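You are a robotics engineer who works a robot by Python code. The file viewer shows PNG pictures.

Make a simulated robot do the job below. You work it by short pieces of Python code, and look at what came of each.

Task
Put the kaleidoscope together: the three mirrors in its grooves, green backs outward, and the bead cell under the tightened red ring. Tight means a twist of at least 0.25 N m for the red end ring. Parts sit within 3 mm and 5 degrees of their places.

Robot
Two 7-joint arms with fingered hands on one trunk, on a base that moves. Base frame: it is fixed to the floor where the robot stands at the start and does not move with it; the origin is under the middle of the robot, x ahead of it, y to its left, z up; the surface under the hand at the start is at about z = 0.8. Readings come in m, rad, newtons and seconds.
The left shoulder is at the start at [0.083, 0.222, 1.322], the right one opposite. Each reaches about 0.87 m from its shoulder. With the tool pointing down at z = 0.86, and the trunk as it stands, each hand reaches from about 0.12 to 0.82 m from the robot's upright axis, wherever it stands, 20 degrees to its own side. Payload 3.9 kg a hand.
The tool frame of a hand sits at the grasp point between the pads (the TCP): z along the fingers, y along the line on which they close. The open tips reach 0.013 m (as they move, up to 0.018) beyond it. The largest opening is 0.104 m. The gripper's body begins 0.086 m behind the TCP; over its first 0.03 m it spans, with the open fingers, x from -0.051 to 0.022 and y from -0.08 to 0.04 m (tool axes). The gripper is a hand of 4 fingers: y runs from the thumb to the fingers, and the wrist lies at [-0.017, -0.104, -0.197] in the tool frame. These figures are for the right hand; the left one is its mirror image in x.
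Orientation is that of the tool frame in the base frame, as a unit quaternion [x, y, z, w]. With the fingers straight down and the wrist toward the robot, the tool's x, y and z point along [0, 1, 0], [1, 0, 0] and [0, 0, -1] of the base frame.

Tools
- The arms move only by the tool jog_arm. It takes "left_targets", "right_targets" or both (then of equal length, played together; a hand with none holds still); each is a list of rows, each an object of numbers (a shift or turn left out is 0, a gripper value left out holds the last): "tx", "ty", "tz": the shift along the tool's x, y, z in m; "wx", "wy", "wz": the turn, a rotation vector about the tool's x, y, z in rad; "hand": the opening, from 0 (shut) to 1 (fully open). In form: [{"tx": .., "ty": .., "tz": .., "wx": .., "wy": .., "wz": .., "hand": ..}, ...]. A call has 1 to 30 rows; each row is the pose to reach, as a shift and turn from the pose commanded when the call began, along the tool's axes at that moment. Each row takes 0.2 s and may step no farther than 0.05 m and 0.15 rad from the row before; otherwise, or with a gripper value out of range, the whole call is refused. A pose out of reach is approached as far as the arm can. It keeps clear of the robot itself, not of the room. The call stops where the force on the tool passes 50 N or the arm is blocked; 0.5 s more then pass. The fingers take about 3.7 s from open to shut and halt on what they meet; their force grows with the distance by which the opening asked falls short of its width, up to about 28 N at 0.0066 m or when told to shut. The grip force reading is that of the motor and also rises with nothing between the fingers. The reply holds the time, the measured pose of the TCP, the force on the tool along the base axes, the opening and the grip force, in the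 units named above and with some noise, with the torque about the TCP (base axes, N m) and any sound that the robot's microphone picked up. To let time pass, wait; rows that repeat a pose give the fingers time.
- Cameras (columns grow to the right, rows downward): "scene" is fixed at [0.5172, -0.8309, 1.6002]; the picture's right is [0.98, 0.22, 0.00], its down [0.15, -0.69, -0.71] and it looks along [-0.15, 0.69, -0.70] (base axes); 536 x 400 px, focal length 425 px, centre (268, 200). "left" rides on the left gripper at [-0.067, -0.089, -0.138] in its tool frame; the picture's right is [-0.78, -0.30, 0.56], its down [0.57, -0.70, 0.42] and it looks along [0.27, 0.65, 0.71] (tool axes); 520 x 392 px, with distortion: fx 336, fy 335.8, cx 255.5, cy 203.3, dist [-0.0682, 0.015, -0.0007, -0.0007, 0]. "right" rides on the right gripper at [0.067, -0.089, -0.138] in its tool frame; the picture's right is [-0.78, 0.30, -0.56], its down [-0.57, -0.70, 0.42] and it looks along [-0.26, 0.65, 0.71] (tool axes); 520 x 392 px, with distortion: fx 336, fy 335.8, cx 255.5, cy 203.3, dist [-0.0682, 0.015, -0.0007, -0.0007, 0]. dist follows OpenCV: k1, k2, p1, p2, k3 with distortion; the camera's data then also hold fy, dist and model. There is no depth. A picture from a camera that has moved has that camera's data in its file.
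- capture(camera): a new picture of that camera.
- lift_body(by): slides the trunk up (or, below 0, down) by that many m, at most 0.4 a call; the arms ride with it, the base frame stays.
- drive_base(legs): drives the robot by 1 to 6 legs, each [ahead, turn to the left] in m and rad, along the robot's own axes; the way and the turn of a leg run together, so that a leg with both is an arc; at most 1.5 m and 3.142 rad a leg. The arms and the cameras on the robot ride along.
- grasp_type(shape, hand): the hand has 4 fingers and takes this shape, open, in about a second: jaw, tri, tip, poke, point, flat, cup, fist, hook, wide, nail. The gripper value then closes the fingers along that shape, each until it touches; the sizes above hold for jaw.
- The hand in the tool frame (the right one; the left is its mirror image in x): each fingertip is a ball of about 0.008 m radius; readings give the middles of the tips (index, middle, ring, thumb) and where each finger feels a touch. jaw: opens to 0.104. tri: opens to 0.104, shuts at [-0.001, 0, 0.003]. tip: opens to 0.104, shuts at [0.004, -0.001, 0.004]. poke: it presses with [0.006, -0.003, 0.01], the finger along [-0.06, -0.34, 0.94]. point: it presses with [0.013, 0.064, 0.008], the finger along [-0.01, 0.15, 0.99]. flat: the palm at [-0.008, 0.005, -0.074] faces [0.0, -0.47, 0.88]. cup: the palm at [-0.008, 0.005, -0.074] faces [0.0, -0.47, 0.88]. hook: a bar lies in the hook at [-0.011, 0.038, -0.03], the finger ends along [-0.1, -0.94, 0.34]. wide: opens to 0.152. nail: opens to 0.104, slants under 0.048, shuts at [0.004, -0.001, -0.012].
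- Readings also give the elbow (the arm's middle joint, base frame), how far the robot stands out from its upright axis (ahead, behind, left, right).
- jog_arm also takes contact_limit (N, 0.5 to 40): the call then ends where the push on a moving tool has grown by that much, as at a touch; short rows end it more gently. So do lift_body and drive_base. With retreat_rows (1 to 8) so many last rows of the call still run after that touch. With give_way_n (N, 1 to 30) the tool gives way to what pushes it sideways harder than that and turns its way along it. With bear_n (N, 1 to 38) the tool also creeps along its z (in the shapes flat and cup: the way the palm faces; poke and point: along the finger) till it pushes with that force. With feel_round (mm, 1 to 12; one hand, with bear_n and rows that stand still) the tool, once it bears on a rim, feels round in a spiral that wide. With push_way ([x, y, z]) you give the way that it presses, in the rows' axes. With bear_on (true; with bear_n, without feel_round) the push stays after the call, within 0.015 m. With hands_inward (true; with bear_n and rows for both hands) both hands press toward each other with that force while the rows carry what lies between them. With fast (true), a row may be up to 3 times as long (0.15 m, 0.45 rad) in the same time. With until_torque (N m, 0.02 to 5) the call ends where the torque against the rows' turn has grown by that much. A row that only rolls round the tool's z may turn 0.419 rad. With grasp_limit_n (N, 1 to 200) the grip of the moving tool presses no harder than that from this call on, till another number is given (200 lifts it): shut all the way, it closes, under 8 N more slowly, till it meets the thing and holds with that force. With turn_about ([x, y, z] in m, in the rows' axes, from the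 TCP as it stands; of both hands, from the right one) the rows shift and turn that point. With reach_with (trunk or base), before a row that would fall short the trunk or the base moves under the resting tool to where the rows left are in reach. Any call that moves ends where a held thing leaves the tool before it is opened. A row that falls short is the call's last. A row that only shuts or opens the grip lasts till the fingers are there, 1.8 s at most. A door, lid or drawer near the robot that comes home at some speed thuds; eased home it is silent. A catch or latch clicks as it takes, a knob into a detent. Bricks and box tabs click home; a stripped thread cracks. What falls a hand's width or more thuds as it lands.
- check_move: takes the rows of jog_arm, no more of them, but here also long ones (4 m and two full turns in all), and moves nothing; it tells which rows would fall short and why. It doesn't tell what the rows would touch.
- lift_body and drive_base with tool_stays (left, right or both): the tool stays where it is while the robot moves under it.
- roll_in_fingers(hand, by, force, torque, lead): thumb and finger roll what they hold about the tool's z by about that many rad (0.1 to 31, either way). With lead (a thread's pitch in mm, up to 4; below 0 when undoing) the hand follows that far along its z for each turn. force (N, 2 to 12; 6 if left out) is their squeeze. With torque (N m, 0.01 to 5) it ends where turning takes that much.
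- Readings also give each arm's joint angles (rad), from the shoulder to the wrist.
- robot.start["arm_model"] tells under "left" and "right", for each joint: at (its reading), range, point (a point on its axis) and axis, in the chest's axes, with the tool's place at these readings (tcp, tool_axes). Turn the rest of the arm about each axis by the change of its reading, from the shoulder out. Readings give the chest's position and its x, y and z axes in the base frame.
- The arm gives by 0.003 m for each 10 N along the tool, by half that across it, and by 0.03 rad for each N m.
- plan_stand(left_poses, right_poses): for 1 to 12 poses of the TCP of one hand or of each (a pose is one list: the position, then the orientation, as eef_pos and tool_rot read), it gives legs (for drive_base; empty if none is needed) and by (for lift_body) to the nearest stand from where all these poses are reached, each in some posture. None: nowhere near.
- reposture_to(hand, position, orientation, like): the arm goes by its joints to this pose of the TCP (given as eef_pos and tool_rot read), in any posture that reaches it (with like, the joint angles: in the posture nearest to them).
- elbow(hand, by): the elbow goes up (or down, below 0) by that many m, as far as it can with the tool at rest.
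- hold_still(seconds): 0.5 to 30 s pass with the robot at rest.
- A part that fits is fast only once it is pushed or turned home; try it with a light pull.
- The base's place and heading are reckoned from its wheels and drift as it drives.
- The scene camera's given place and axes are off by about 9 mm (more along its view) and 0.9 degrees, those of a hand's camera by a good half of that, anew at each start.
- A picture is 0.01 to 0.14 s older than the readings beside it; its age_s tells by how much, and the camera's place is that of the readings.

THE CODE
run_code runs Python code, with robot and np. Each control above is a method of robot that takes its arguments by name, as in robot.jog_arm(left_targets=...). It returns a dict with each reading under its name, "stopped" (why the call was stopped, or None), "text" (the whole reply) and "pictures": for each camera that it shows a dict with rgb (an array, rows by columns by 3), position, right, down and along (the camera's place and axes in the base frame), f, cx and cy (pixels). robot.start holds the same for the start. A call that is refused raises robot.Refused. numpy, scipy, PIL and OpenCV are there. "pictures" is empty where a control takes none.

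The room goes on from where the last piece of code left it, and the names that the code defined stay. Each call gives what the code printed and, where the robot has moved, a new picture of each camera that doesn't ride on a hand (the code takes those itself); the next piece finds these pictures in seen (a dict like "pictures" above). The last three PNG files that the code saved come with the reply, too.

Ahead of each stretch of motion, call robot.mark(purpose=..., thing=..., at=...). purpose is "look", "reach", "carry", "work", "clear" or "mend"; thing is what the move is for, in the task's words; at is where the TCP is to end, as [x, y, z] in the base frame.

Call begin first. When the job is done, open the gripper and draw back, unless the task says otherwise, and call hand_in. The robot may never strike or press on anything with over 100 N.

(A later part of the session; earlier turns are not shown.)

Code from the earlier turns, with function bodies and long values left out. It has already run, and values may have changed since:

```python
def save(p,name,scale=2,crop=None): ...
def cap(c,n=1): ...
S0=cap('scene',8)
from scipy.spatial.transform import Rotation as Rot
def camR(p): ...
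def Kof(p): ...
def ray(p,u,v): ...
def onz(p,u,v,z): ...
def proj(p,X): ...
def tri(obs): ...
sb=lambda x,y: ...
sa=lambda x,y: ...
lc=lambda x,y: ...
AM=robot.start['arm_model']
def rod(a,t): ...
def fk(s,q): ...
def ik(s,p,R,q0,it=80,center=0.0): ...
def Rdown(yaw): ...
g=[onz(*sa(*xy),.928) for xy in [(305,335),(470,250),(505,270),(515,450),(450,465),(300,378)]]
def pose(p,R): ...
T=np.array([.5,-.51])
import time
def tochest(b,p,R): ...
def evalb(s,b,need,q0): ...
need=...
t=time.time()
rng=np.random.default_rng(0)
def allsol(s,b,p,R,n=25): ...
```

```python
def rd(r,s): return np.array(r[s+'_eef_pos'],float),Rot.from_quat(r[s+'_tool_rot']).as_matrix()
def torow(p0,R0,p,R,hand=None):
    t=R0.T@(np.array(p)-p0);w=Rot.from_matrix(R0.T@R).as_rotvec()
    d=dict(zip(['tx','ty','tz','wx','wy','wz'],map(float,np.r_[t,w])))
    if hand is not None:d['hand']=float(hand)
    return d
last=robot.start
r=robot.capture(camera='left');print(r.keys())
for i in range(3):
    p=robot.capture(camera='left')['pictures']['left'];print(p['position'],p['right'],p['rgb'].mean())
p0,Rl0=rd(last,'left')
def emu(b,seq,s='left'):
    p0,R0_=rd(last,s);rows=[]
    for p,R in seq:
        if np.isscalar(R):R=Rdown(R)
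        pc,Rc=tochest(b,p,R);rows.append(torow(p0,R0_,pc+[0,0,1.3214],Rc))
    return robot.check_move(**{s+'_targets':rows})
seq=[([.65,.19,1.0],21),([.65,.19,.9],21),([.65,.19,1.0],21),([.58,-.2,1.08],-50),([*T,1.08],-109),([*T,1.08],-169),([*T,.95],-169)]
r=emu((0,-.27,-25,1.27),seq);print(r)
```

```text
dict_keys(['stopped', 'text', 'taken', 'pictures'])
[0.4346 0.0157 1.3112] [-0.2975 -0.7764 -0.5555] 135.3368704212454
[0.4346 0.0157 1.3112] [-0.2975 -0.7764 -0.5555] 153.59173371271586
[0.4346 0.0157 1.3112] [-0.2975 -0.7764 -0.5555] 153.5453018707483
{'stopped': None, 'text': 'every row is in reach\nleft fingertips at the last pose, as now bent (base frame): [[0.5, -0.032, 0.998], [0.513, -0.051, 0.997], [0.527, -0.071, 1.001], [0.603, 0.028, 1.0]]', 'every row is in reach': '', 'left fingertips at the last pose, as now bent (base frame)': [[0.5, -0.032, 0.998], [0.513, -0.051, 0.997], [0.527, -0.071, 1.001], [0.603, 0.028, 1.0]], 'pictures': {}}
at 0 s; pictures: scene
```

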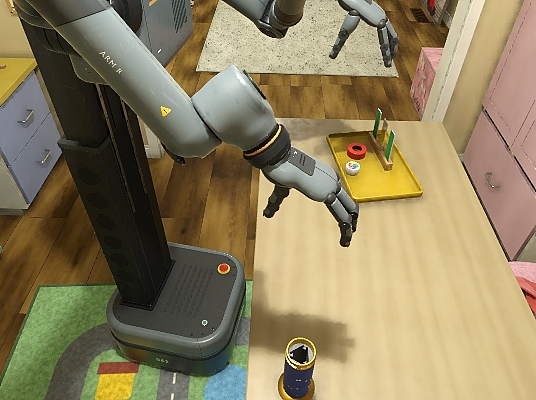

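```python
def Rside(h,th):
    h,th=np.radians([h,th]);z=np.array([np.cos(h)*np.cos(th),np.sin(h)*np.cos(th),-np.sin(th)]);x=np.array([np.cos(h)*np.sin(th),np.sin(h)*np.sin(th),np.cos(th)])
    return np.array([x,np.cross(z,x),z]).T
seqA=[([.61,.28,1.02],21),([.61,.28,.9],21),([.61,.28,1.02],21),([.58,-.2,1.08],-70),([*T,1.08],-169),([*T,.95],-169),([*T,.94],-185),([*T,.94],-80),([*T,.94],20)]
for b in [(0,-.27,-25,1.27),(0.04,-.28,-25,1.32),(0.04,-.28,-35,1.32),(0.04,-.24,-40,1.32),(0.04,-.24,-40,1.27),(0.03,-.2,-50,1.27),(0.04,-.28,-30,1.27)]:
    print(b);print('  L',emu(b,seqA)['text'].split('\nleft fingertips')[0])
    for h in (30,50,70):
        R=Rside(h,30);hold=np.array([*T,.865]);view=hold-.07*R[:,2]+[0,0,.03]
        print('  R',h,emu(b,[(view,R),(hold,R)],'right')['text'].split('\nright fingertips')[0][:300])
b=(0.04,-.28,-30,1.27)
for h in (30,50,70):
    for m,q in allsol('right',b,[*T,.865],Rside(h,30))[:4]: print(h,round(m,2),q.round(2),fk('right',q)[2][3].round(2))
```

```text
(0, -0.27, -25, 1.27)
  L every row is in reach
  R 30 every row is in reach
  R 50 every row is in reach
  R 70 every row is in reach
(0.04, -0.28, -25, 1.32)
  L every row is in reach
  R 30 every row is in reach
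  R 50 every row is in reach
  R 70 every row is in reach
(0.04, -0.28, -35, 1.32)
  L left hand would fall short: row 1, 2, 3, 4, 5, 6, 7, 8 (row 1: joint 4, 6 at its end (1 is at the shoulder); short by 0.657 m and 0.785 rad; another posture of the arm reaches the last pose; with reach_with the robot looks for a place from which the rows are in reach)
  R 30 every row is in reach
  R 50 every row is in reach
  R 70 every row is in reach
(0.04, -0.24, -40, 1.32)
  L left hand would fall short: row 1, 2, 3, 4, 5, 6, 7, 8 (row 1: joint 4, 6 at its end (1 is at the shoulder); short by 0.683 m and 0.89 rad; another posture of the arm reaches the last pose; with reach_with the robot looks for a place from which the rows are in reach)
  R 30 every row is in reach
  R 50 every row is in reach
  R 70 every row is in reach
(0.04, -0.24, -40, 1.27)
  L left hand would fall short: row 1, 2, 3, 4, 5, 6, 7, 8 (row 1: joint 4, 6 at its end (1 is at the shoulder); short by 0.684 m and 0.89 rad; another posture of the arm reaches the last pose; with reach_with the robot looks for a place from which the rows are in reach)
  R 30 every row is in reach
  R 50 every row is in reach
  R 70 every row is in reach
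(0.03, -0.2, -50, 1.27)
  L left hand would fall short: row 1, 2, 3, 4, 5 (row 1: joint 4, 6 at its end (1 is at the shoulder); short by 0.748 m and 1.082 rad; another posture of the arm reaches the last pose; with reach_with the robot looks for a place from which the rows are in reach)
  R 30 every row is in reach
  R 50 every row is in reach
  R 70 every row is in reach
(0.04, -0.28, -30, 1.27)
  L left hand would fall short: row 1 (row 1: joint 4, 6 at its end (1 is at the shoulder); short by 0.589 m and 0.681 rad; another posture of the arm reaches the last pose; with reach_with the robot looks for a place from which the rows are in reach)
  R 30 every row is in reach
  R 50 every row is in reach
  R 70 every row is in reach
30 0.64 [-0.11  0.24 -0.76  1.67 -0.84 -0.47  2.29] [ 0.06 -0.27 -0.29]
30 0.36 [ 1.21  0.63 -2.19  1.75 -0.47 -1.17 -2.64] [ 0.35 -0.32 -0.08]
30 0.36 [-0.29 -0.05 -0.6   1.68 -0.64 -0.36  1.75] [ 0.01 -0.19 -0.29]
30 0.13 [ 0.55  0.73 -1.21  1.92  2.74  0.91 -0.46] [ 0.23 -0.38 -0.19]
50 0.79 [ 0.06  0.48 -0.84  1.73 -0.17 -0.29  1.81] [ 0.11 -0.34 -0.27]
50 0.69 [ 0.17  0.59 -0.96  1.67 -0.51 -0.25  2.32] [ 0.14 -0.36 -0.25]
50 0.6 [-0.12  0.19 -0.59  1.81  0.3  -0.46  1.02] [ 0.06 -0.26 -0.29]
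50 0.49 [ 0.12  0.54 -0.63  1.63 -2.37  0.26 -2.19] [ 0.13 -0.36 -0.26]
70 0.78 [ 0.45  0.77 -1.13  1.74  0.75 -0.1   1.24] [ 0.21 -0.39 -0.2 ]
70 0.77 [ 1.08  0.83 -1.75  1.43 -2.09 -0.31 -1.64] [ 0.32 -0.37 -0.08]
70 0.69 [ 0.98  0.88 -1.6   1.77  2.17  0.21  0.26] [ 0.3  -0.39 -0.09]
70 0.67 [ 0.06  0.27 -0.46  1.75  1.03 -0.72  0.39] [ 0.11 -0.29 -0.28]
at 0 s; pictures: scene
```

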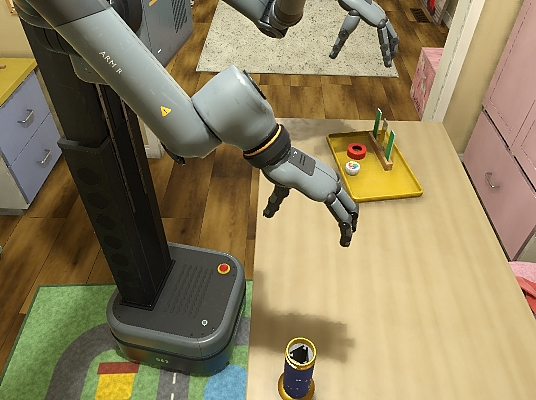

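```python
for z in (.15,.2,.25):
    pts=np.array([onz(S0,x/2.5,y/2.5,z) for x,y in [(430,606),(540,626),(590,650),(612,700),(590,810),(560,860),(500,876),(330,842),(280,810),(268,770)]])
    print(z,pts[:,:2].round(3).tolist(),np.linalg.norm(pts[:,:2],axis=1).round(3))
seqB=[([.66,-.15,1.08],0),([.65,.19,1.0],21),([.65,.19,.9],21),([.65,.19,1.0],21),([.58,-.2,1.07],-20),([*T,1.07],-49),([*T,.95],-49),([*T,1.0],-49),([.556,.137,.9],0),([.556,.137,.81],0),([.558,.21,.81],20)]
for b in [(0.02,-.28,-22,1.3214),(0.02,-.28,-27,1.3214),(0.0,-.26,-20,1.3214)]:
    print(b);print('  L',emu(b,seqB[:1]+seqA)['text'].split('\nleft fingertips')[0]);print('  L',emu(b,seqB)['text'].split('\nleft fingertips')[0])
    o=evalb('left',b,[([*T,1.06],-49),([*T,1.06],-109),([*T,1.06],-169),([*T,.95],-169)],[1.17,.87,-1.36,2.03,.71,-1.09,1.18])
    for e,m,q in o:print('    ',round(e,4),round(m,2),q.round(2))
```

```text
0.15 [[-0.156, 0.249], [0.047, 0.249], [0.146, 0.217], [0.208, 0.127], [0.226, -0.071], [0.205, -0.157], [0.128, -0.199], [-0.132, -0.203], [-0.228, -0.171], [-0.278, -0.113]] [0.294 0.253 0.262 0.244 0.237 0.258 0.236 0.242 0.285 0.3  ]
0.2 [[-0.133, 0.212], [0.063, 0.211], [0.159, 0.181], [0.219, 0.094], [0.236, -0.097], [0.216, -0.18], [0.142, -0.22], [-0.11, -0.224], [-0.202, -0.194], [-0.251, -0.138]] [0.25  0.221 0.241 0.238 0.255 0.281 0.262 0.25  0.28  0.286]
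0.25 [[-0.109, 0.175], [0.08, 0.174], [0.171, 0.145], [0.229, 0.061], [0.246, -0.123], [0.226, -0.203], [0.155, -0.242], [-0.087, -0.246], [-0.177, -0.217], [-0.223, -0.162]] [0.206 0.191 0.225 0.237 0.275 0.304 0.288 0.261 0.28  0.276]
(0.02, -0.28, -22, 1.3214)
  L every row is in reach
  L every row is in reach
     0.0 0.45 [ 1.15  0.81 -1.32  2.07  0.7  -1.16  1.16]
     0.0 0.7 [ 1.19  0.82 -1.17  1.82  1.62 -0.95 -0.38]
     0.0 0.4 [ 1.33  0.46 -1.12  1.23  2.01 -1.61 -1.55]
     0.0 0.47 [ 1.19  0.31 -1.15  1.04  1.86 -1.54 -1.7 ]
(0.02, -0.28, -27, 1.3214)
  L every row is in reach
  L every row is in reach
     0.0 0.37 [ 1.09  0.94 -1.29  2.14  0.68 -1.17  1.2 ]
     0.0 0.6 [ 1.15  0.96 -1.17  1.91  1.62 -0.91 -0.34]
     0.0 0.43 [ 1.27  0.61 -1.1   1.36  2.02 -1.58 -1.5 ]
     0.0 0.51 [ 1.12  0.48 -1.14  1.2   1.87 -1.5  -1.64]
(0.0, -0.26, -20, 1.3214)
  L left hand would fall short: row 8, 9 (row 8: the arm is stretched; short by 0.008 m and 0.209 rad; another posture of the arm reaches the last pose; with reach_with the robot looks for a place from which the rows are in reach)
  L every row is in reach
     0.0 0.59 [ 1.2   0.7  -1.33  1.92  0.74 -1.12  1.1 ]
     0.0 0.87 [ 1.21  0.67 -1.14  1.64  1.63 -1.01 -0.46]
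     0.0 0.32 [ 1.41  0.26 -1.1   0.91  1.97 -1.68 -1.67]
     0.0 0.37 [ 1.3   0.01 -1.04  0.52  1.75 -1.64 -1.91]
at 0 s; pictures: scene
```

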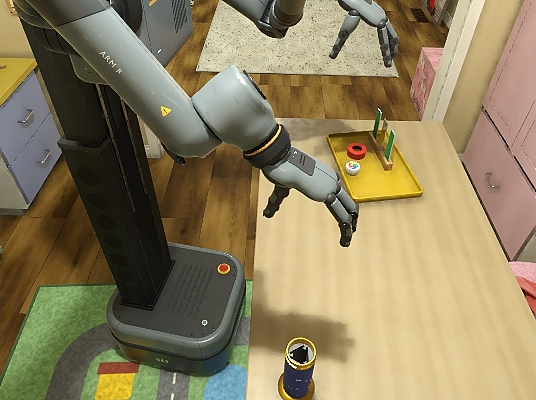

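```python
robot.mark(purpose='reach',thing='first mirror',at=[0.65,0.19,0.90])
last=robot.drive_base(legs=[[0,-1.475],[0.28,0],[0,1.045]])
print(last['text'])
L1=cap('left',3);R1=cap('right',3)
save(L1,'l.png');save(R1,'r.png')
```

```text
clock: 8.4
left_eef_pos: [0.5175, -0.1228, 1.1728]
left_tool_rot: [0.831, 0.557, 0.0, 0.0]
left_wrist_force: [-0.1, -0.7, 0.1]
left_ft_torque: [0.01, 0.0, 0.02]
left_opening: 0.1037
left_grasp_force: 0.0
left_shape: jaw
left_fingertips: [[-0.012, 0.0587, 0.0038], [0.0109, 0.0594, 0.0035], [0.0347, 0.0602, 0.0], [-0.0002, -0.0596, 0.0017]]
left_joint angles: [0.689, 0.536, -0.579, 2.225, 0.435, -1.936, 0.981]
left_elbow: [0.39, 0.1964, 1.1438]
right_eef_pos: [0.2998, -0.5268, 1.1215]
right_tool_rot: [0.831, 0.556, 0.0, 0.001]
right_wrist_force: [0.2, -0.4, 0.3]
right_ft_torque: [0.01, -0.02, 0.0]
right_opening: 0.1038
right_grasp_force: 0.1
right_shape: jaw
right_fingertips: [[0.0115, 0.0587, 0.0024], [-0.011, 0.0597, 0.0047], [-0.0352, 0.0585, 0.0], [0.0001, -0.0602, 0.0012]]
right_joint angles: [-0.098, 2.534, -0.539, 2.248, 0.265, -0.012, 2.065]
right_elbow: [-0.0494, -0.4112, 1.5439]
trunk travel left (down, up): [-0.771, 0.169]
robot x, y, heading: [-0.001, -0.0031, -0.388]
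stands out: [0.602, 0.243, 0.405, 0.485]
chest position: [-0.0004, -0.0004, 1.3216]
chest axes: [[0.9255, -0.3788, 0.0001], [0.3788, 0.9255, 0.0005], [-0.0003, -0.0004, 1.0]]
stops so far: 1
stopped in leg 1: the robot was blocked (base on something outside, ahead, 0.06 m up); the commanded pose is now the measured one
at 8 s; pictures: scene, l.png, r.png
```

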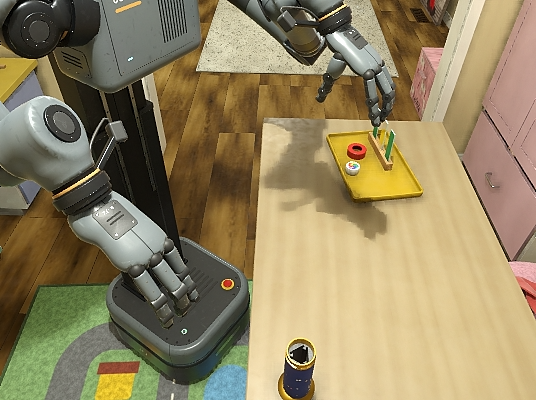

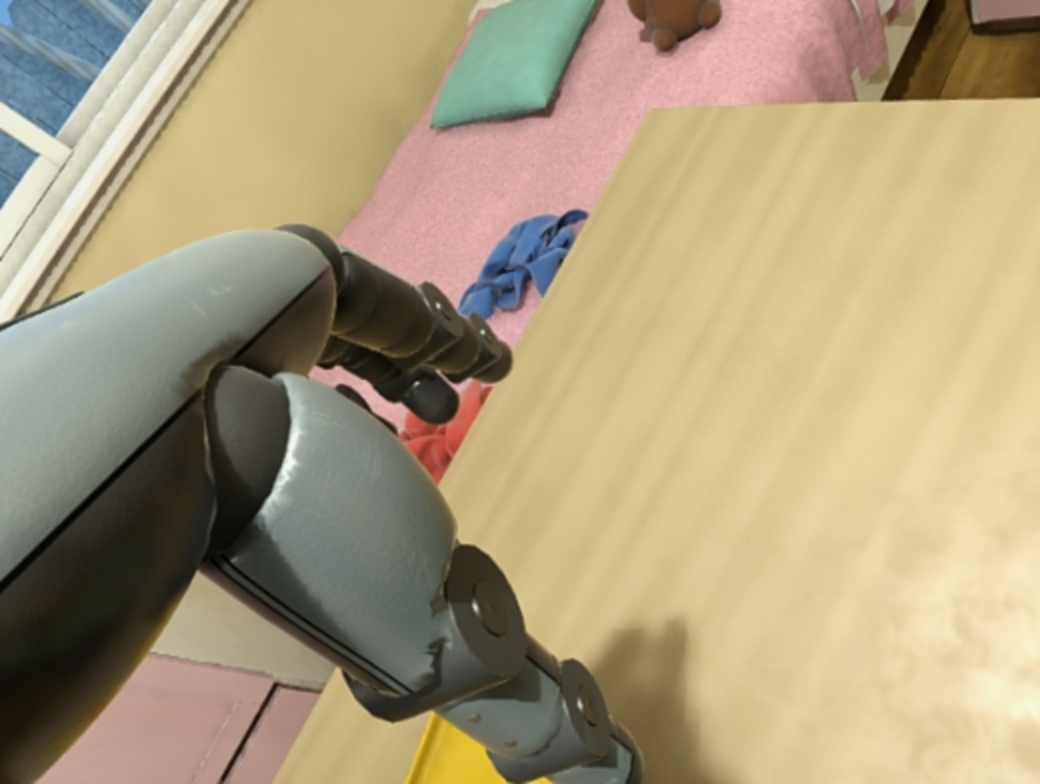

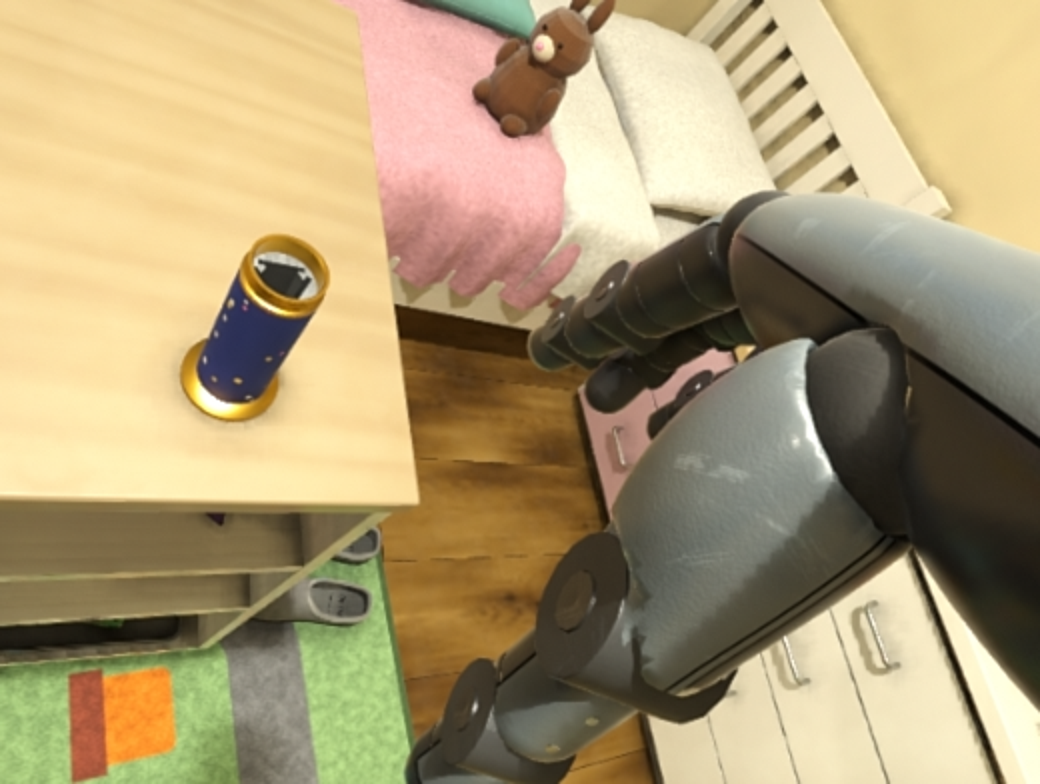

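```python
S1=cap('scene',4)
print('top edge',onz(R1,0,496/2,.8),onz(R1,418/2,501/2,.8),onz(R1,356/2,12/2,.8))
for z in (0,.06): print('shelf foot',z,onz(R1,0,667/2,z),onz(R1,205/2,648/2,z))
print('slipper',onz(R1,340/2,625/2,0.0),onz(R1,260/2,620/2,0))
print('white cabinet foot',onz(R1,642/2,715/2,0),onz(R1,655/2,782/2,0))
print('pink foot',onz(R1,577/2,390/2,0),onz(R1,606/2,520/2,0))
print('tube',tri([sa(432,318),(R1,288/2,270/2)]))
for z in (.2,):
    pts=np.array([onz(S1,x,y,z) for x,y in [(200,245),(235,268),(245,278),(249,292),(247,308),(222,333),(200,350),(180,355),(160,351),(110,315)]])
    print(z,pts[:,:2].round(3).tolist(),np.linalg.norm(pts[:,:2],axis=1).round(3))
save(S1,'a.png',5,(80,220,290,400));save(S0,'b.png',5,(80,220,290,400))
save(R1,'c.png',9,(80,105,180,215))
print('table shift',np.abs(S1['rgb'][330:400,240:330].astype(int)-S0['rgb'][330:400,240:330]).mean())
```

```text
top edge [ 0.3924 -0.3826  0.8   ] [ 0.4477 -0.6537  0.8   ] [ 1.0411 -0.5368  0.8   ]
shelf foot 0 [ 0.3972 -0.3713  0.    ] [ 0.4544 -0.6548  0.    ]
shelf foot 0.06 [ 0.3899 -0.3741  0.06  ] [ 0.4443 -0.6442  0.06  ]
slipper [ 0.5195 -0.8899  0.    ] [ 0.5116 -0.7396  0.    ]
white cabinet foot [ 0.3842 -1.6527  0.    ] [ 0.2398 -1.6731  0.    ]
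pink foot [ 1.2486 -1.5278  0.    ] [ 0.8648 -1.5932  0.    ]
tube (array([ 0.5059, -0.4999,  0.9371]), [np.float64(0.008845730988893947), np.float64(0.008845730988893978)])
0.2 [[-0.011, 0.224], [0.165, 0.142], [0.217, 0.103], [0.249, 0.044], [0.259, -0.025], [0.197, -0.142], [0.141, -0.219], [0.08, -0.251], [0.008, -0.252], [-0.227, -0.162]] [0.225 0.218 0.241 0.252 0.26  0.243 0.261 0.263 0.252 0.279]
table shift 30.37185185185185
at 8 s; pictures: a.png, b.png, c.png
```

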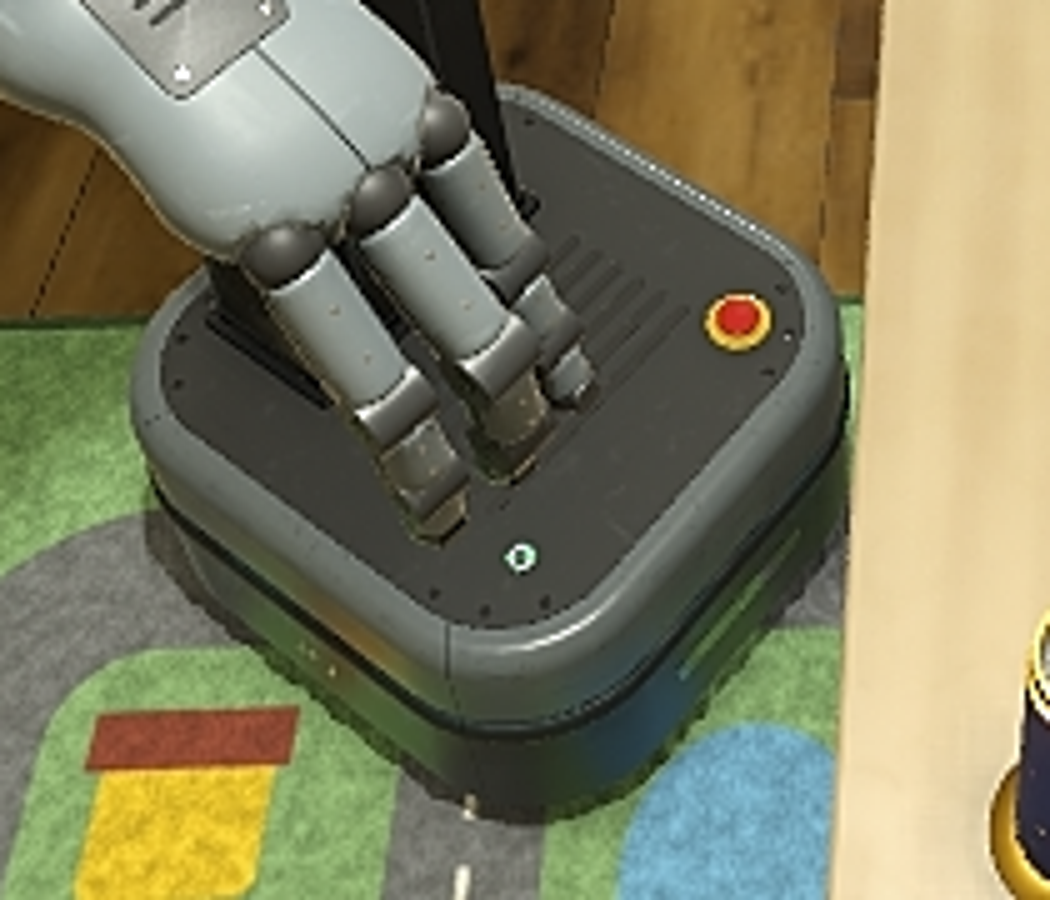

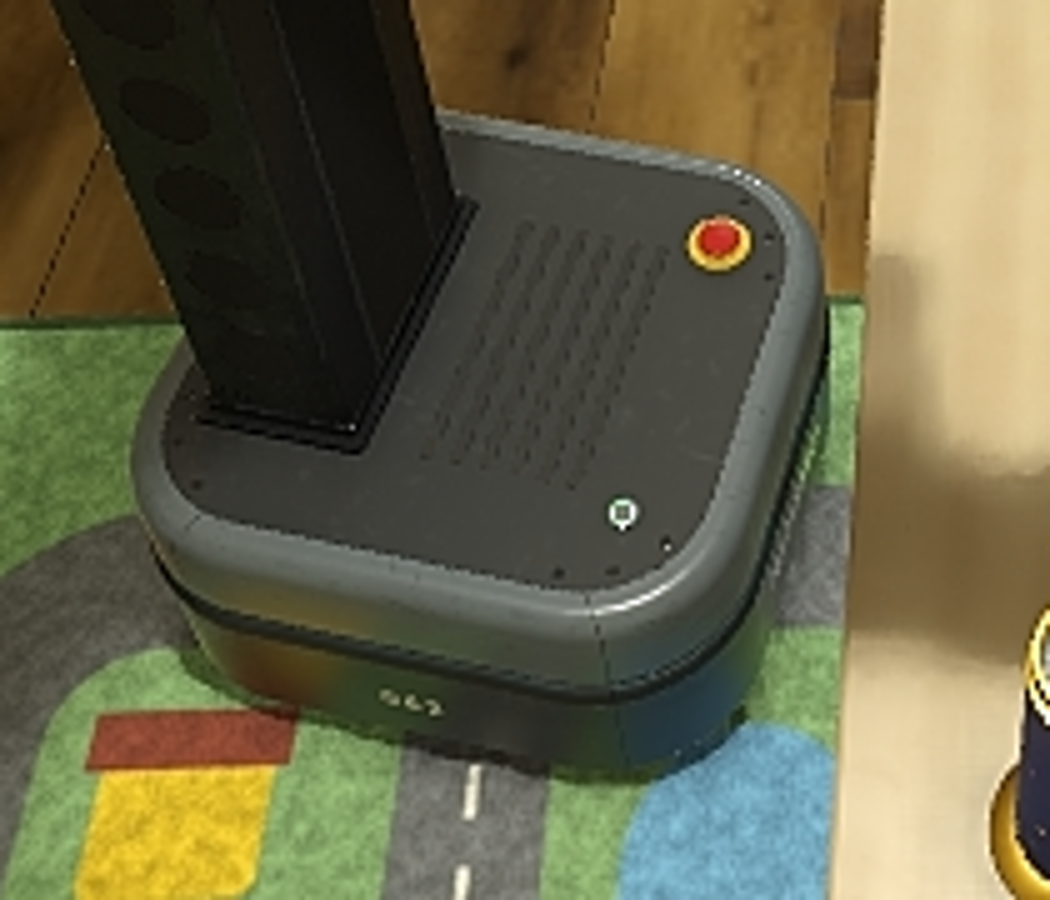

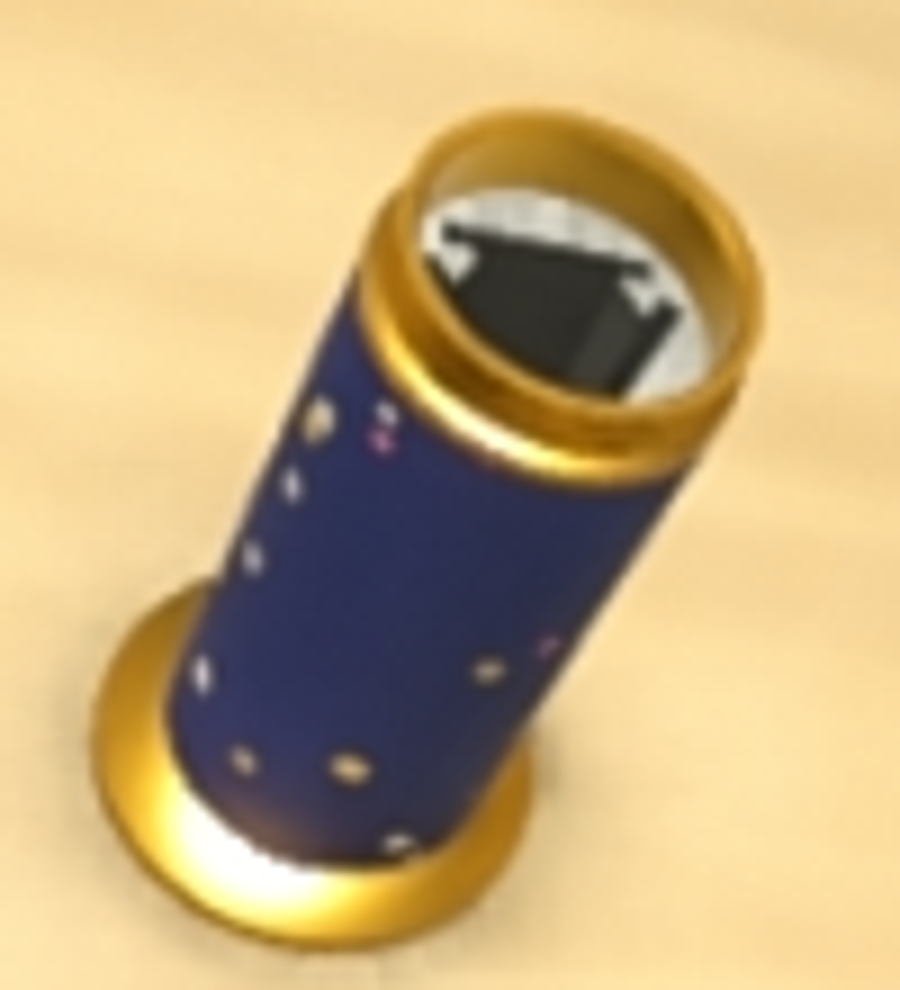

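```python
robot.mark(purpose='mend',thing='clearance between base and shelf',at=[0.45,-0.18,1.17])
last=robot.drive_base(legs=[[-0.055,-0.15]])
print(last['stopped'],last['robot x, y, heading'])
if not last['stopped']:
    h=last['robot x, y, heading'][2]
    robot.mark(purpose='reach',thing='first mirror',at=[0.65,0.19,0.90])
    last=robot.drive_base(legs=[[0,np.radians(-80)-h],[0.32,0],[0,np.radians(54)]])
print(last['text'])
L2=cap('left',3);R2=cap('right',3)
save(L2,'l.png');save(R2,'r.png')
```

```text
None [-0.0506, 0.0267, -0.537]
clock: 17.1
left_eef_pos: [0.518, -0.4395, 1.173]
left_tool_rot: [0.852, 0.523, 0.0, 0.001]
left_wrist_force: [-0.4, -0.8, 0.6]
left_ft_torque: [0.0, -0.03, 0.0]
left_opening: 0.1037
left_grasp_force: 0.0
left_shape: jaw
left_fingertips: [[-0.012, 0.0587, 0.0038], [0.0109, 0.0594, 0.0035], [0.0347, 0.0602, 0.0], [-0.0002, -0.0596, 0.0017]]
left_joint angles: [0.689, 0.534, -0.581, 2.225, 0.433, -1.937, 0.981]
left_elbow: [0.4156, -0.11, 1.1422]
right_eef_pos: [0.2684, -0.8245, 1.1208]
right_tool_rot: [0.852, 0.523, 0.0, 0.0]
right_wrist_force: [0.4, 0.4, 0.6]
right_ft_torque: [-0.03, 0.01, -0.02]
right_opening: 0.1039
right_grasp_force: 0.2
right_shape: jaw
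right_fingertips: [[0.0115, 0.0587, 0.0024], [-0.011, 0.0597, 0.0047], [-0.0344, 0.0601, -0.0003], [0.0001, -0.0602, 0.0012]]
right_joint angles: [-0.099, 2.532, -0.539, 2.248, 0.267, -0.014, 2.063]
right_elbow: [-0.0731, -0.6846, 1.542]
trunk travel left (down, up): [-0.771, 0.169]
robot x, y, heading: [0.0146, -0.2716, -0.469]
stands out: [0.602, 0.235, 0.406, 0.484]
chest position: [0.0116, -0.2752, 1.3225]
chest axes: [[0.8919, -0.4522, -0.0003], [0.4522, 0.8919, -0.0003], [0.0004, 0.0001, 1.0]]
stops so far: 1
at 17 s; pictures: scene, l.png, r.png
```

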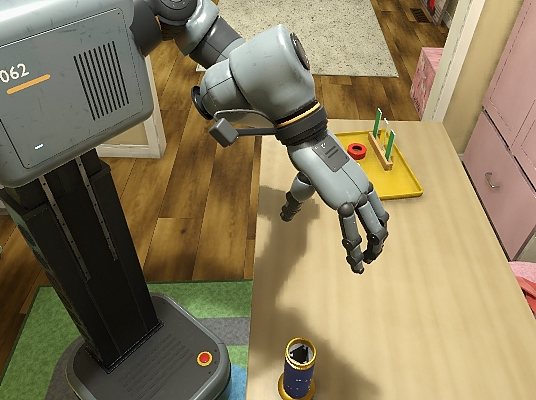

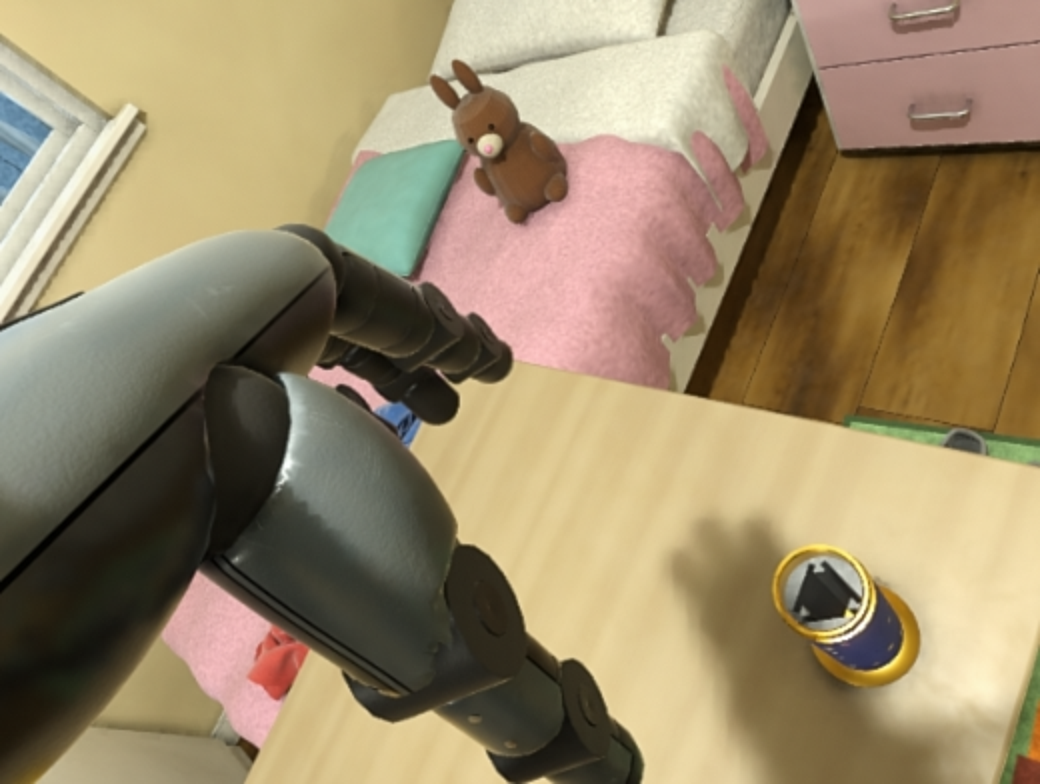

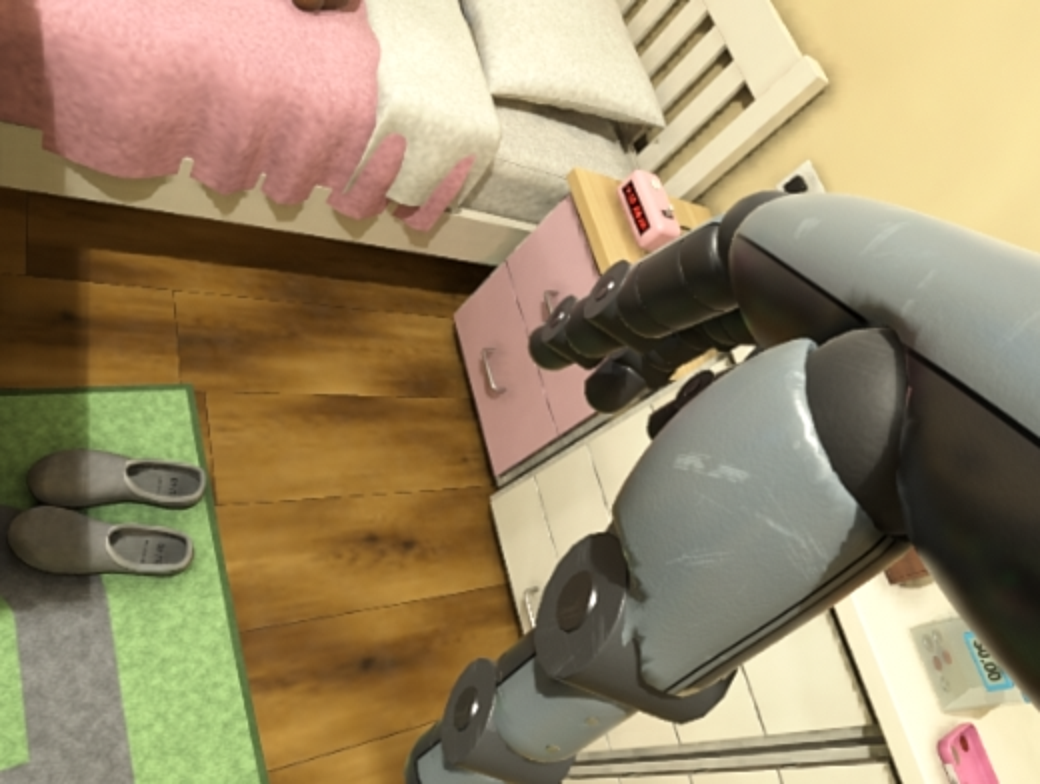

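```python
from scipy.spatial.transform import Slerp
from scipy.ndimage import gaussian_filter1d, map_coordinates, gaussian_filter
print('tube top',onz(L2,823/2,592/2,.94),'foot',onz(L2,866/2,634/2,.803))
def path(p0,R0,wps,n=None,v=.04,w=.12,round_=0.03):
    # wps: list of (p,R); rounded polyline, eased in time
    P_=[np.array(p0,float)]+[np.array(p,float) for p,_ in wps];Rs=[R0]+[Rdown(R) if np.isscalar(R) else R for _,R in wps]
    s=[0]
    for i in range(1,len(P_)):
        s.append(s[-1]+max(np.linalg.norm(P_[i]-P_[i-1])/v,Rot.from_matrix(Rs[i-1].T@Rs[i]).magnitude()/w,1e-4))
    N=600;ss=np.linspace(0,s[-1],N)
    pp=np.array([np.interp(ss,s,np.array(P_)[:,k]) for k in range(3)]).T
    qq=Slerp(s,Rot.from_matrix(np.array(Rs)))(ss).as_quat()
    for i in range(1,N):
        if qq[i]@qq[i-1]<0:qq[i]*=-1
    X=np.c_[pp,qq]
    if len(wps)>1 and round_>0:
        sig=min(round_/v/s[-1]*N,N/6)
        E=np.r_[2*X[0]-X[:0:-1],X,2*X[-1]-X[-2::-1]];X=gaussian_filter1d(E,sig,axis=0)[N-1:2*N-1]
    if n is None:n=int(np.ceil(s[-1]+1.6)) if s[-1]>.15 else 1
    wt=np.ones(n)
    if n>=4: wt[0]=wt[-1]=.4;wt[1]=wt[-2]=.8
    elif n==3: wt[0]=wt[-1]=.6
    u=np.cumsum(wt)/wt.sum()*(N-1)
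    Y=np.array([np.interp(u,np.arange(N),X[:,k]) for k in range(7)]).T
    return [(y[:3],Rot.from_quat(y[3:]).as_matrix()) for y in Y]
def cur(s): return rd(last,s)
def mkrows(s,wps,hand=None,**k):
    p0,R0=cur(s);return [torow(p0,R0,p,R,hand) for p,R in path(p0,R0,wps,**k)]
def brief(r,s='left'):
    p,R=rd(r,s)
    print('t',r['clock'],s,p,'yaw %.2f'%np.degrees(np.arctan2(R[1,1],R[0,1])),'z',R[:,2].round(3),'F',r[s+'_wrist_force'],'T',r[s+'_ft_torque'],'open',r[s+'_opening'],'grip',r[s+'_grasp_force'],'\n   q',r[s+'_joint angles'],'tips',r[s+'_fingertips'],'chest',r['chest position'])
    known=('clock','left_eef','left_tool','left_wrist','left_ft','left_open','left_grasp_f','left_shape','left_fingertips','left_joint','left_elbow','right_eef','right_tool','right_wrist','right_ft','right_open','right_grasp_f','right_shape','right_fingertips','right_joint','right_elbow','trunk travel','robot x','stands out','chest','stops so far')
    for l in r['text'].split('\n'):
        if not l.startswith(known):print('   >>',l)
LOG=[]
def jog(**k):
    global last
    last=robot.jog_arm(**k);LOG.append(last)
    for s in ('left','right'):
        if s+'_targets' in k:brief(last,s)
    return last
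T=onz(L2,823/2,592/2,.94)[:2]
RH=Rside(60,30);hold=np.array([*T,.865]);view=hold-.08*RH[:,2]+[0,0,.035]
lr=mkrows('left',[([.63,-.15,1.08],-5),([.62,.18,1.0],21)],hand=.3)
rr=mkrows('right',[(view-.08*RH[:,2],RH),(view,RH)],n=len(lr))
print(len(lr),view)
def steps(rows):
    a=np.array([[r[k] for k in ['tx','ty','tz','wx','wy','wz']] for r in rows]);a=np.r_[np.zeros((1,6)),a];R=Rot.from_rotvec(a[:,3:])
    return np.linalg.norm(np.diff(a[:,:3],axis=0),axis=1).max(),(R[:-1].inv()*R[1:]).magnitude().max()
print(steps(lr),steps(rr))
print(robot.check_move(left_targets=lr,right_targets=rr)['text'])
save(L2,'a.png',11,(380,265,465,348))
```

```text
tube top [ 0.5095 -0.4878  0.94  ] foot [ 0.5101 -0.4891  0.803 ]
19 [ 0.4749 -0.5478  0.94  ]
(np.float64(0.03814642556147848), np.float64(0.05095725100965336)) (np.float64(0.02436049565279868), np.float64(0.0740598099132405))
every row is in reach
left fingertips at the last pose, as now bent (base frame): [[0.678, 0.19, 0.997], [0.671, 0.212, 0.996], [0.662, 0.235, 1.001], [0.563, 0.159, 1.0]]
right fingertips at the last pose, as now bent (base frame): [[0.53, -0.57, 0.949], [0.526, -0.579, 0.928], [0.518, -0.593, 0.909], [0.423, -0.517, 0.939]]
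at 17 s; pictures: scene, a.png
```

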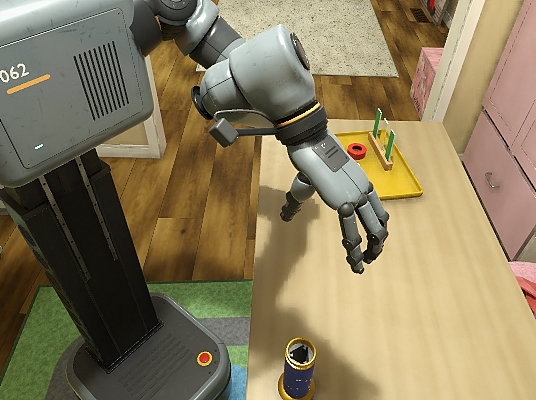

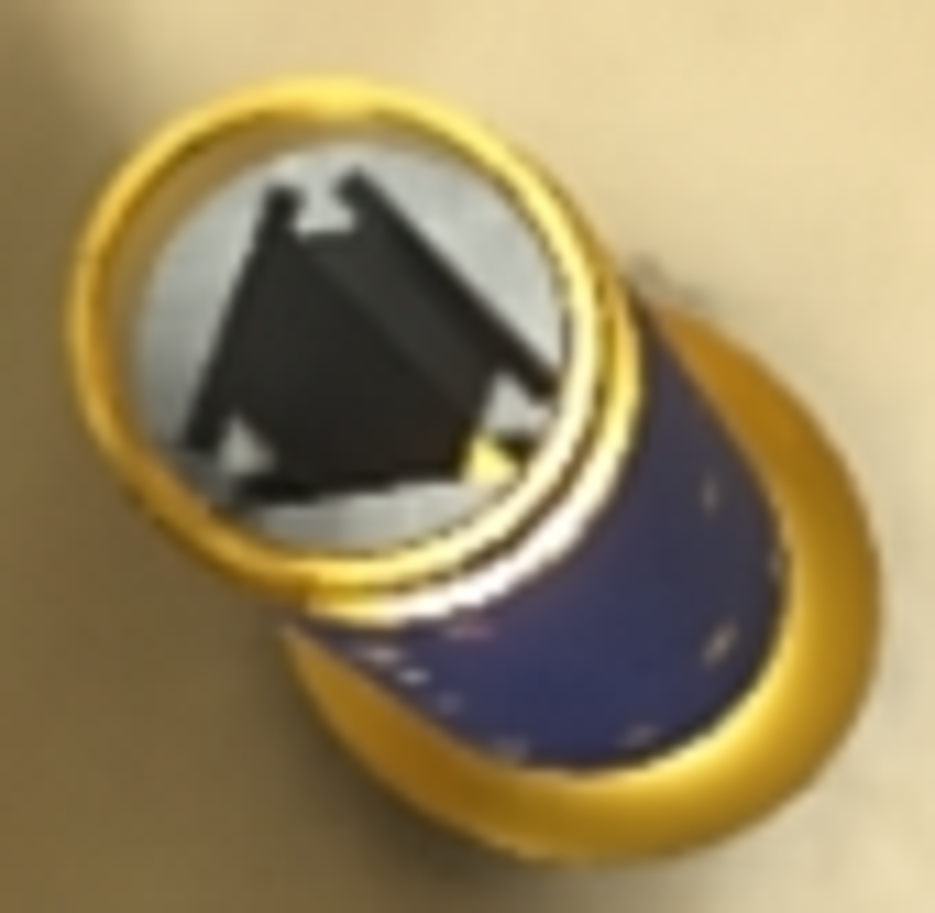

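```python
VIEWS=[]
def snap(c,n=3,tag=''):
    p=cap(c,n);p['r']=last;p['cam']=c;p['tag']=tag;VIEWS.append(p);return p
L2['r']=last;L2['cam']='left';R2['r']=last;R2['cam']='right';VIEWS+= [L2,R2]
S2=snap('scene')
robot.mark(purpose='reach',thing='first mirror',at=[0.65,0.19,0.90])
last=robot.grasp_type(shape='tri',hand='left');brief(last)
L3=snap('left')
lr=mkrows('left',[([.63,-.15,1.08],-5),([.62,.185,1.0],21)],hand=.3)
rr=mkrows('right',[(view-.08*RH[:,2],RH),(view-.005*RH[:,2],RH)],n=len(lr))
jog(left_targets=lr,right_targets=rr)
L4=snap('left');R4=snap('right');S4=snap('scene')
save(L4,'l.png');save(R4,'r.png')
```

```text
t 18.0 left [ 0.5175 -0.4398  1.1732] yaw -26.91 z [ 0.001 -0.002 -1.   ] F [0.8, -0.2, 0.0] T [0.01, -0.02, 0.01] open 0.1038 grip 0.0 
   q [0.689, 0.534, -0.581, 2.225, 0.433, -1.937, 0.981] tips [[-0.012, 0.0587, 0.0038], [0.0109, 0.0594, 0.0035], [0.0298, -0.0069, -0.051], [-0.0002, -0.0596, 0.0017]] chest [0.0119, -0.2759, 1.321]
t 23.9 left [0.6183 0.1858 0.999 ] yaw 21.03 z [ 0.006  0.001 -1.   ] F [0.4, -0.3, -0.2] T [-0.02, 0.02, 0.03] open 0.0303 grip 0.0 
   q [-0.436, 0.686, 0.634, 1.843, 0.555, -1.199, 0.461] tips [[-0.0094, 0.0238, 0.0041], [0.0116, 0.0246, 0.0039], [0.03, -0.0065, -0.0542], [0.0007, -0.0243, 0.0033]] chest [0.012, -0.2757, 1.3211]
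   >> left joints allow a turn about the tool's z of: [2.443, -2.967]
   >> right joints allow a turn about the tool's z of: [2.618, -6.283]
t 23.9 right [ 0.4722 -0.5503  0.9392] yaw -29.70 z [ 0.429  0.752 -0.501] F [-0.2, -0.6, 0.2] T [0.0, 0.0, -0.02] open 0.1039 grip 0.0 
   q [0.106, 0.667, -0.705, 1.859, 0.691, -0.325, 1.098] tips [[0.0115, 0.0587, 0.0024], [-0.011, 0.0597, 0.0047], [-0.0344, 0.0601, -0.0003], [0.0001, -0.0602, 0.0012]] chest [0.012, -0.2757, 1.3211]
   >> left joints allow a turn about the tool's z of: [2.443, -2.967]
   >> right joints allow a turn about the tool's z of: [2.618, -6.283]
at 24 s; pictures: scene, l.png, r.png
```

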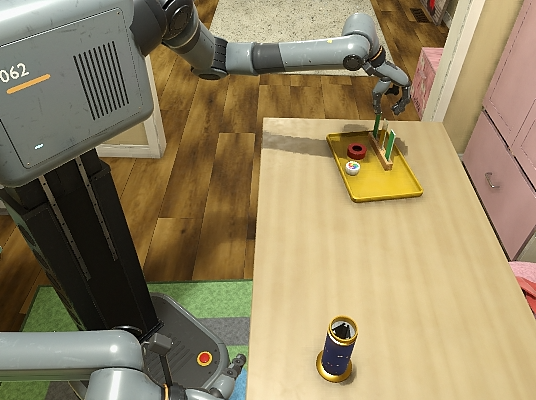

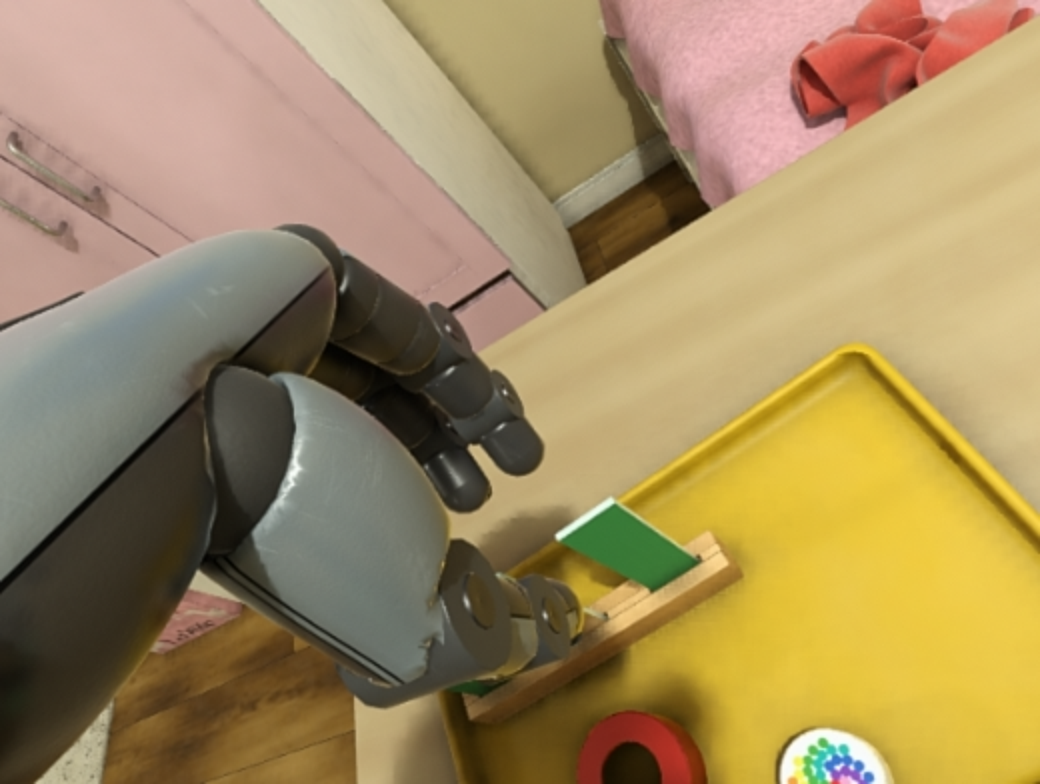

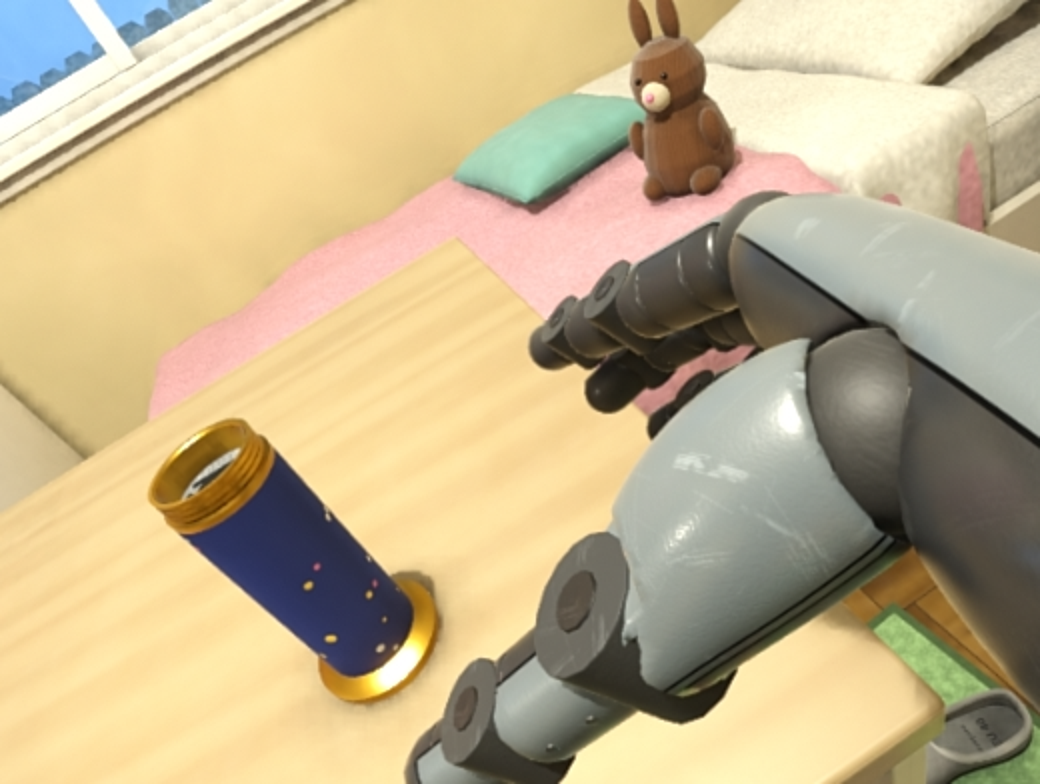

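```python
print(last['text'])
a=np.concatenate([S2['rgb'][300:400,260:380],S4['rgb'][300:400,260:380]],1);save(a,'a.png',6)
a=np.concatenate([S0['rgb'][95:210,320:430],S4['rgb'][95:210,320:430]],1);save(a,'b.png',6)
save(L3,'c.png',2)
print(onz(S4,342.5,329.5,.94),onz(S4,300.8,351.5,.94),onz(R4,200/2,464/2,.94),onz(R4,378/2,638/2,.803))
```

```text
clock: 23.9
left_eef_pos: [0.6183, 0.1858, 0.999]
left_tool_rot: [0.566, 0.824, 0.002, 0.002]
left_wrist_force: [0.4, -0.3, -0.2]
left_ft_torque: [-0.02, 0.02, 0.03]
left_opening: 0.0303
left_grasp_force: 0.0
left_shape: tri
left_fingertips: [[-0.0094, 0.0238, 0.0041], [0.0116, 0.0246, 0.0039], [0.03, -0.0065, -0.0542], [0.0007, -0.0243, 0.0033]]
left_joint angles: [-0.436, 0.686, 0.634, 1.843, 0.555, -1.199, 0.461]
left_elbow: [0.1792, 0.1078, 1.1219]
right_eef_pos: [0.4722, -0.5503, 0.9392]
right_tool_rot: [0.749, 0.435, 0.432, -0.251]
right_wrist_force: [-0.2, -0.6, 0.2]
right_ft_torque: [0.0, 0.0, -0.02]
right_opening: 0.1039
right_grasp_force: 0.0
right_shape: jaw
right_fingertips: [[0.0115, 0.0587, 0.0024], [-0.011, 0.0597, 0.0047], [-0.0344, 0.0601, -0.0003], [0.0001, -0.0602, 0.0012]]
right_joint angles: [0.106, 0.667, -0.705, 1.859, 0.691, -0.325, 1.098]
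right_elbow: [-0.0505, -0.6761, 1.0819]
left joints allow a turn about the tool's z of: [2.443, -2.967]
right joints allow a turn about the tool's z of: [2.618, -6.283]
trunk travel left (down, up): [-0.771, 0.169]
robot x, y, heading: [0.0146, -0.2716, -0.469]
stands out: [0.61, 0.235, 0.747, 0.465]
chest position: [0.012, -0.2757, 1.3211]
chest axes: [[0.8918, -0.4524, -0.0001], [0.4524, 0.8918, -0.0001], [0.0001, 0.0, 1.0]]
stops so far: 1
[ 0.5631 -0.4558  0.94  ] [ 0.5006 -0.5094  0.94  ] [ 0.5847 -0.4241  0.94  ] [ 0.578  -0.4299  0.803 ]
at 24 s; pictures: a.png, b.png, c.png
```

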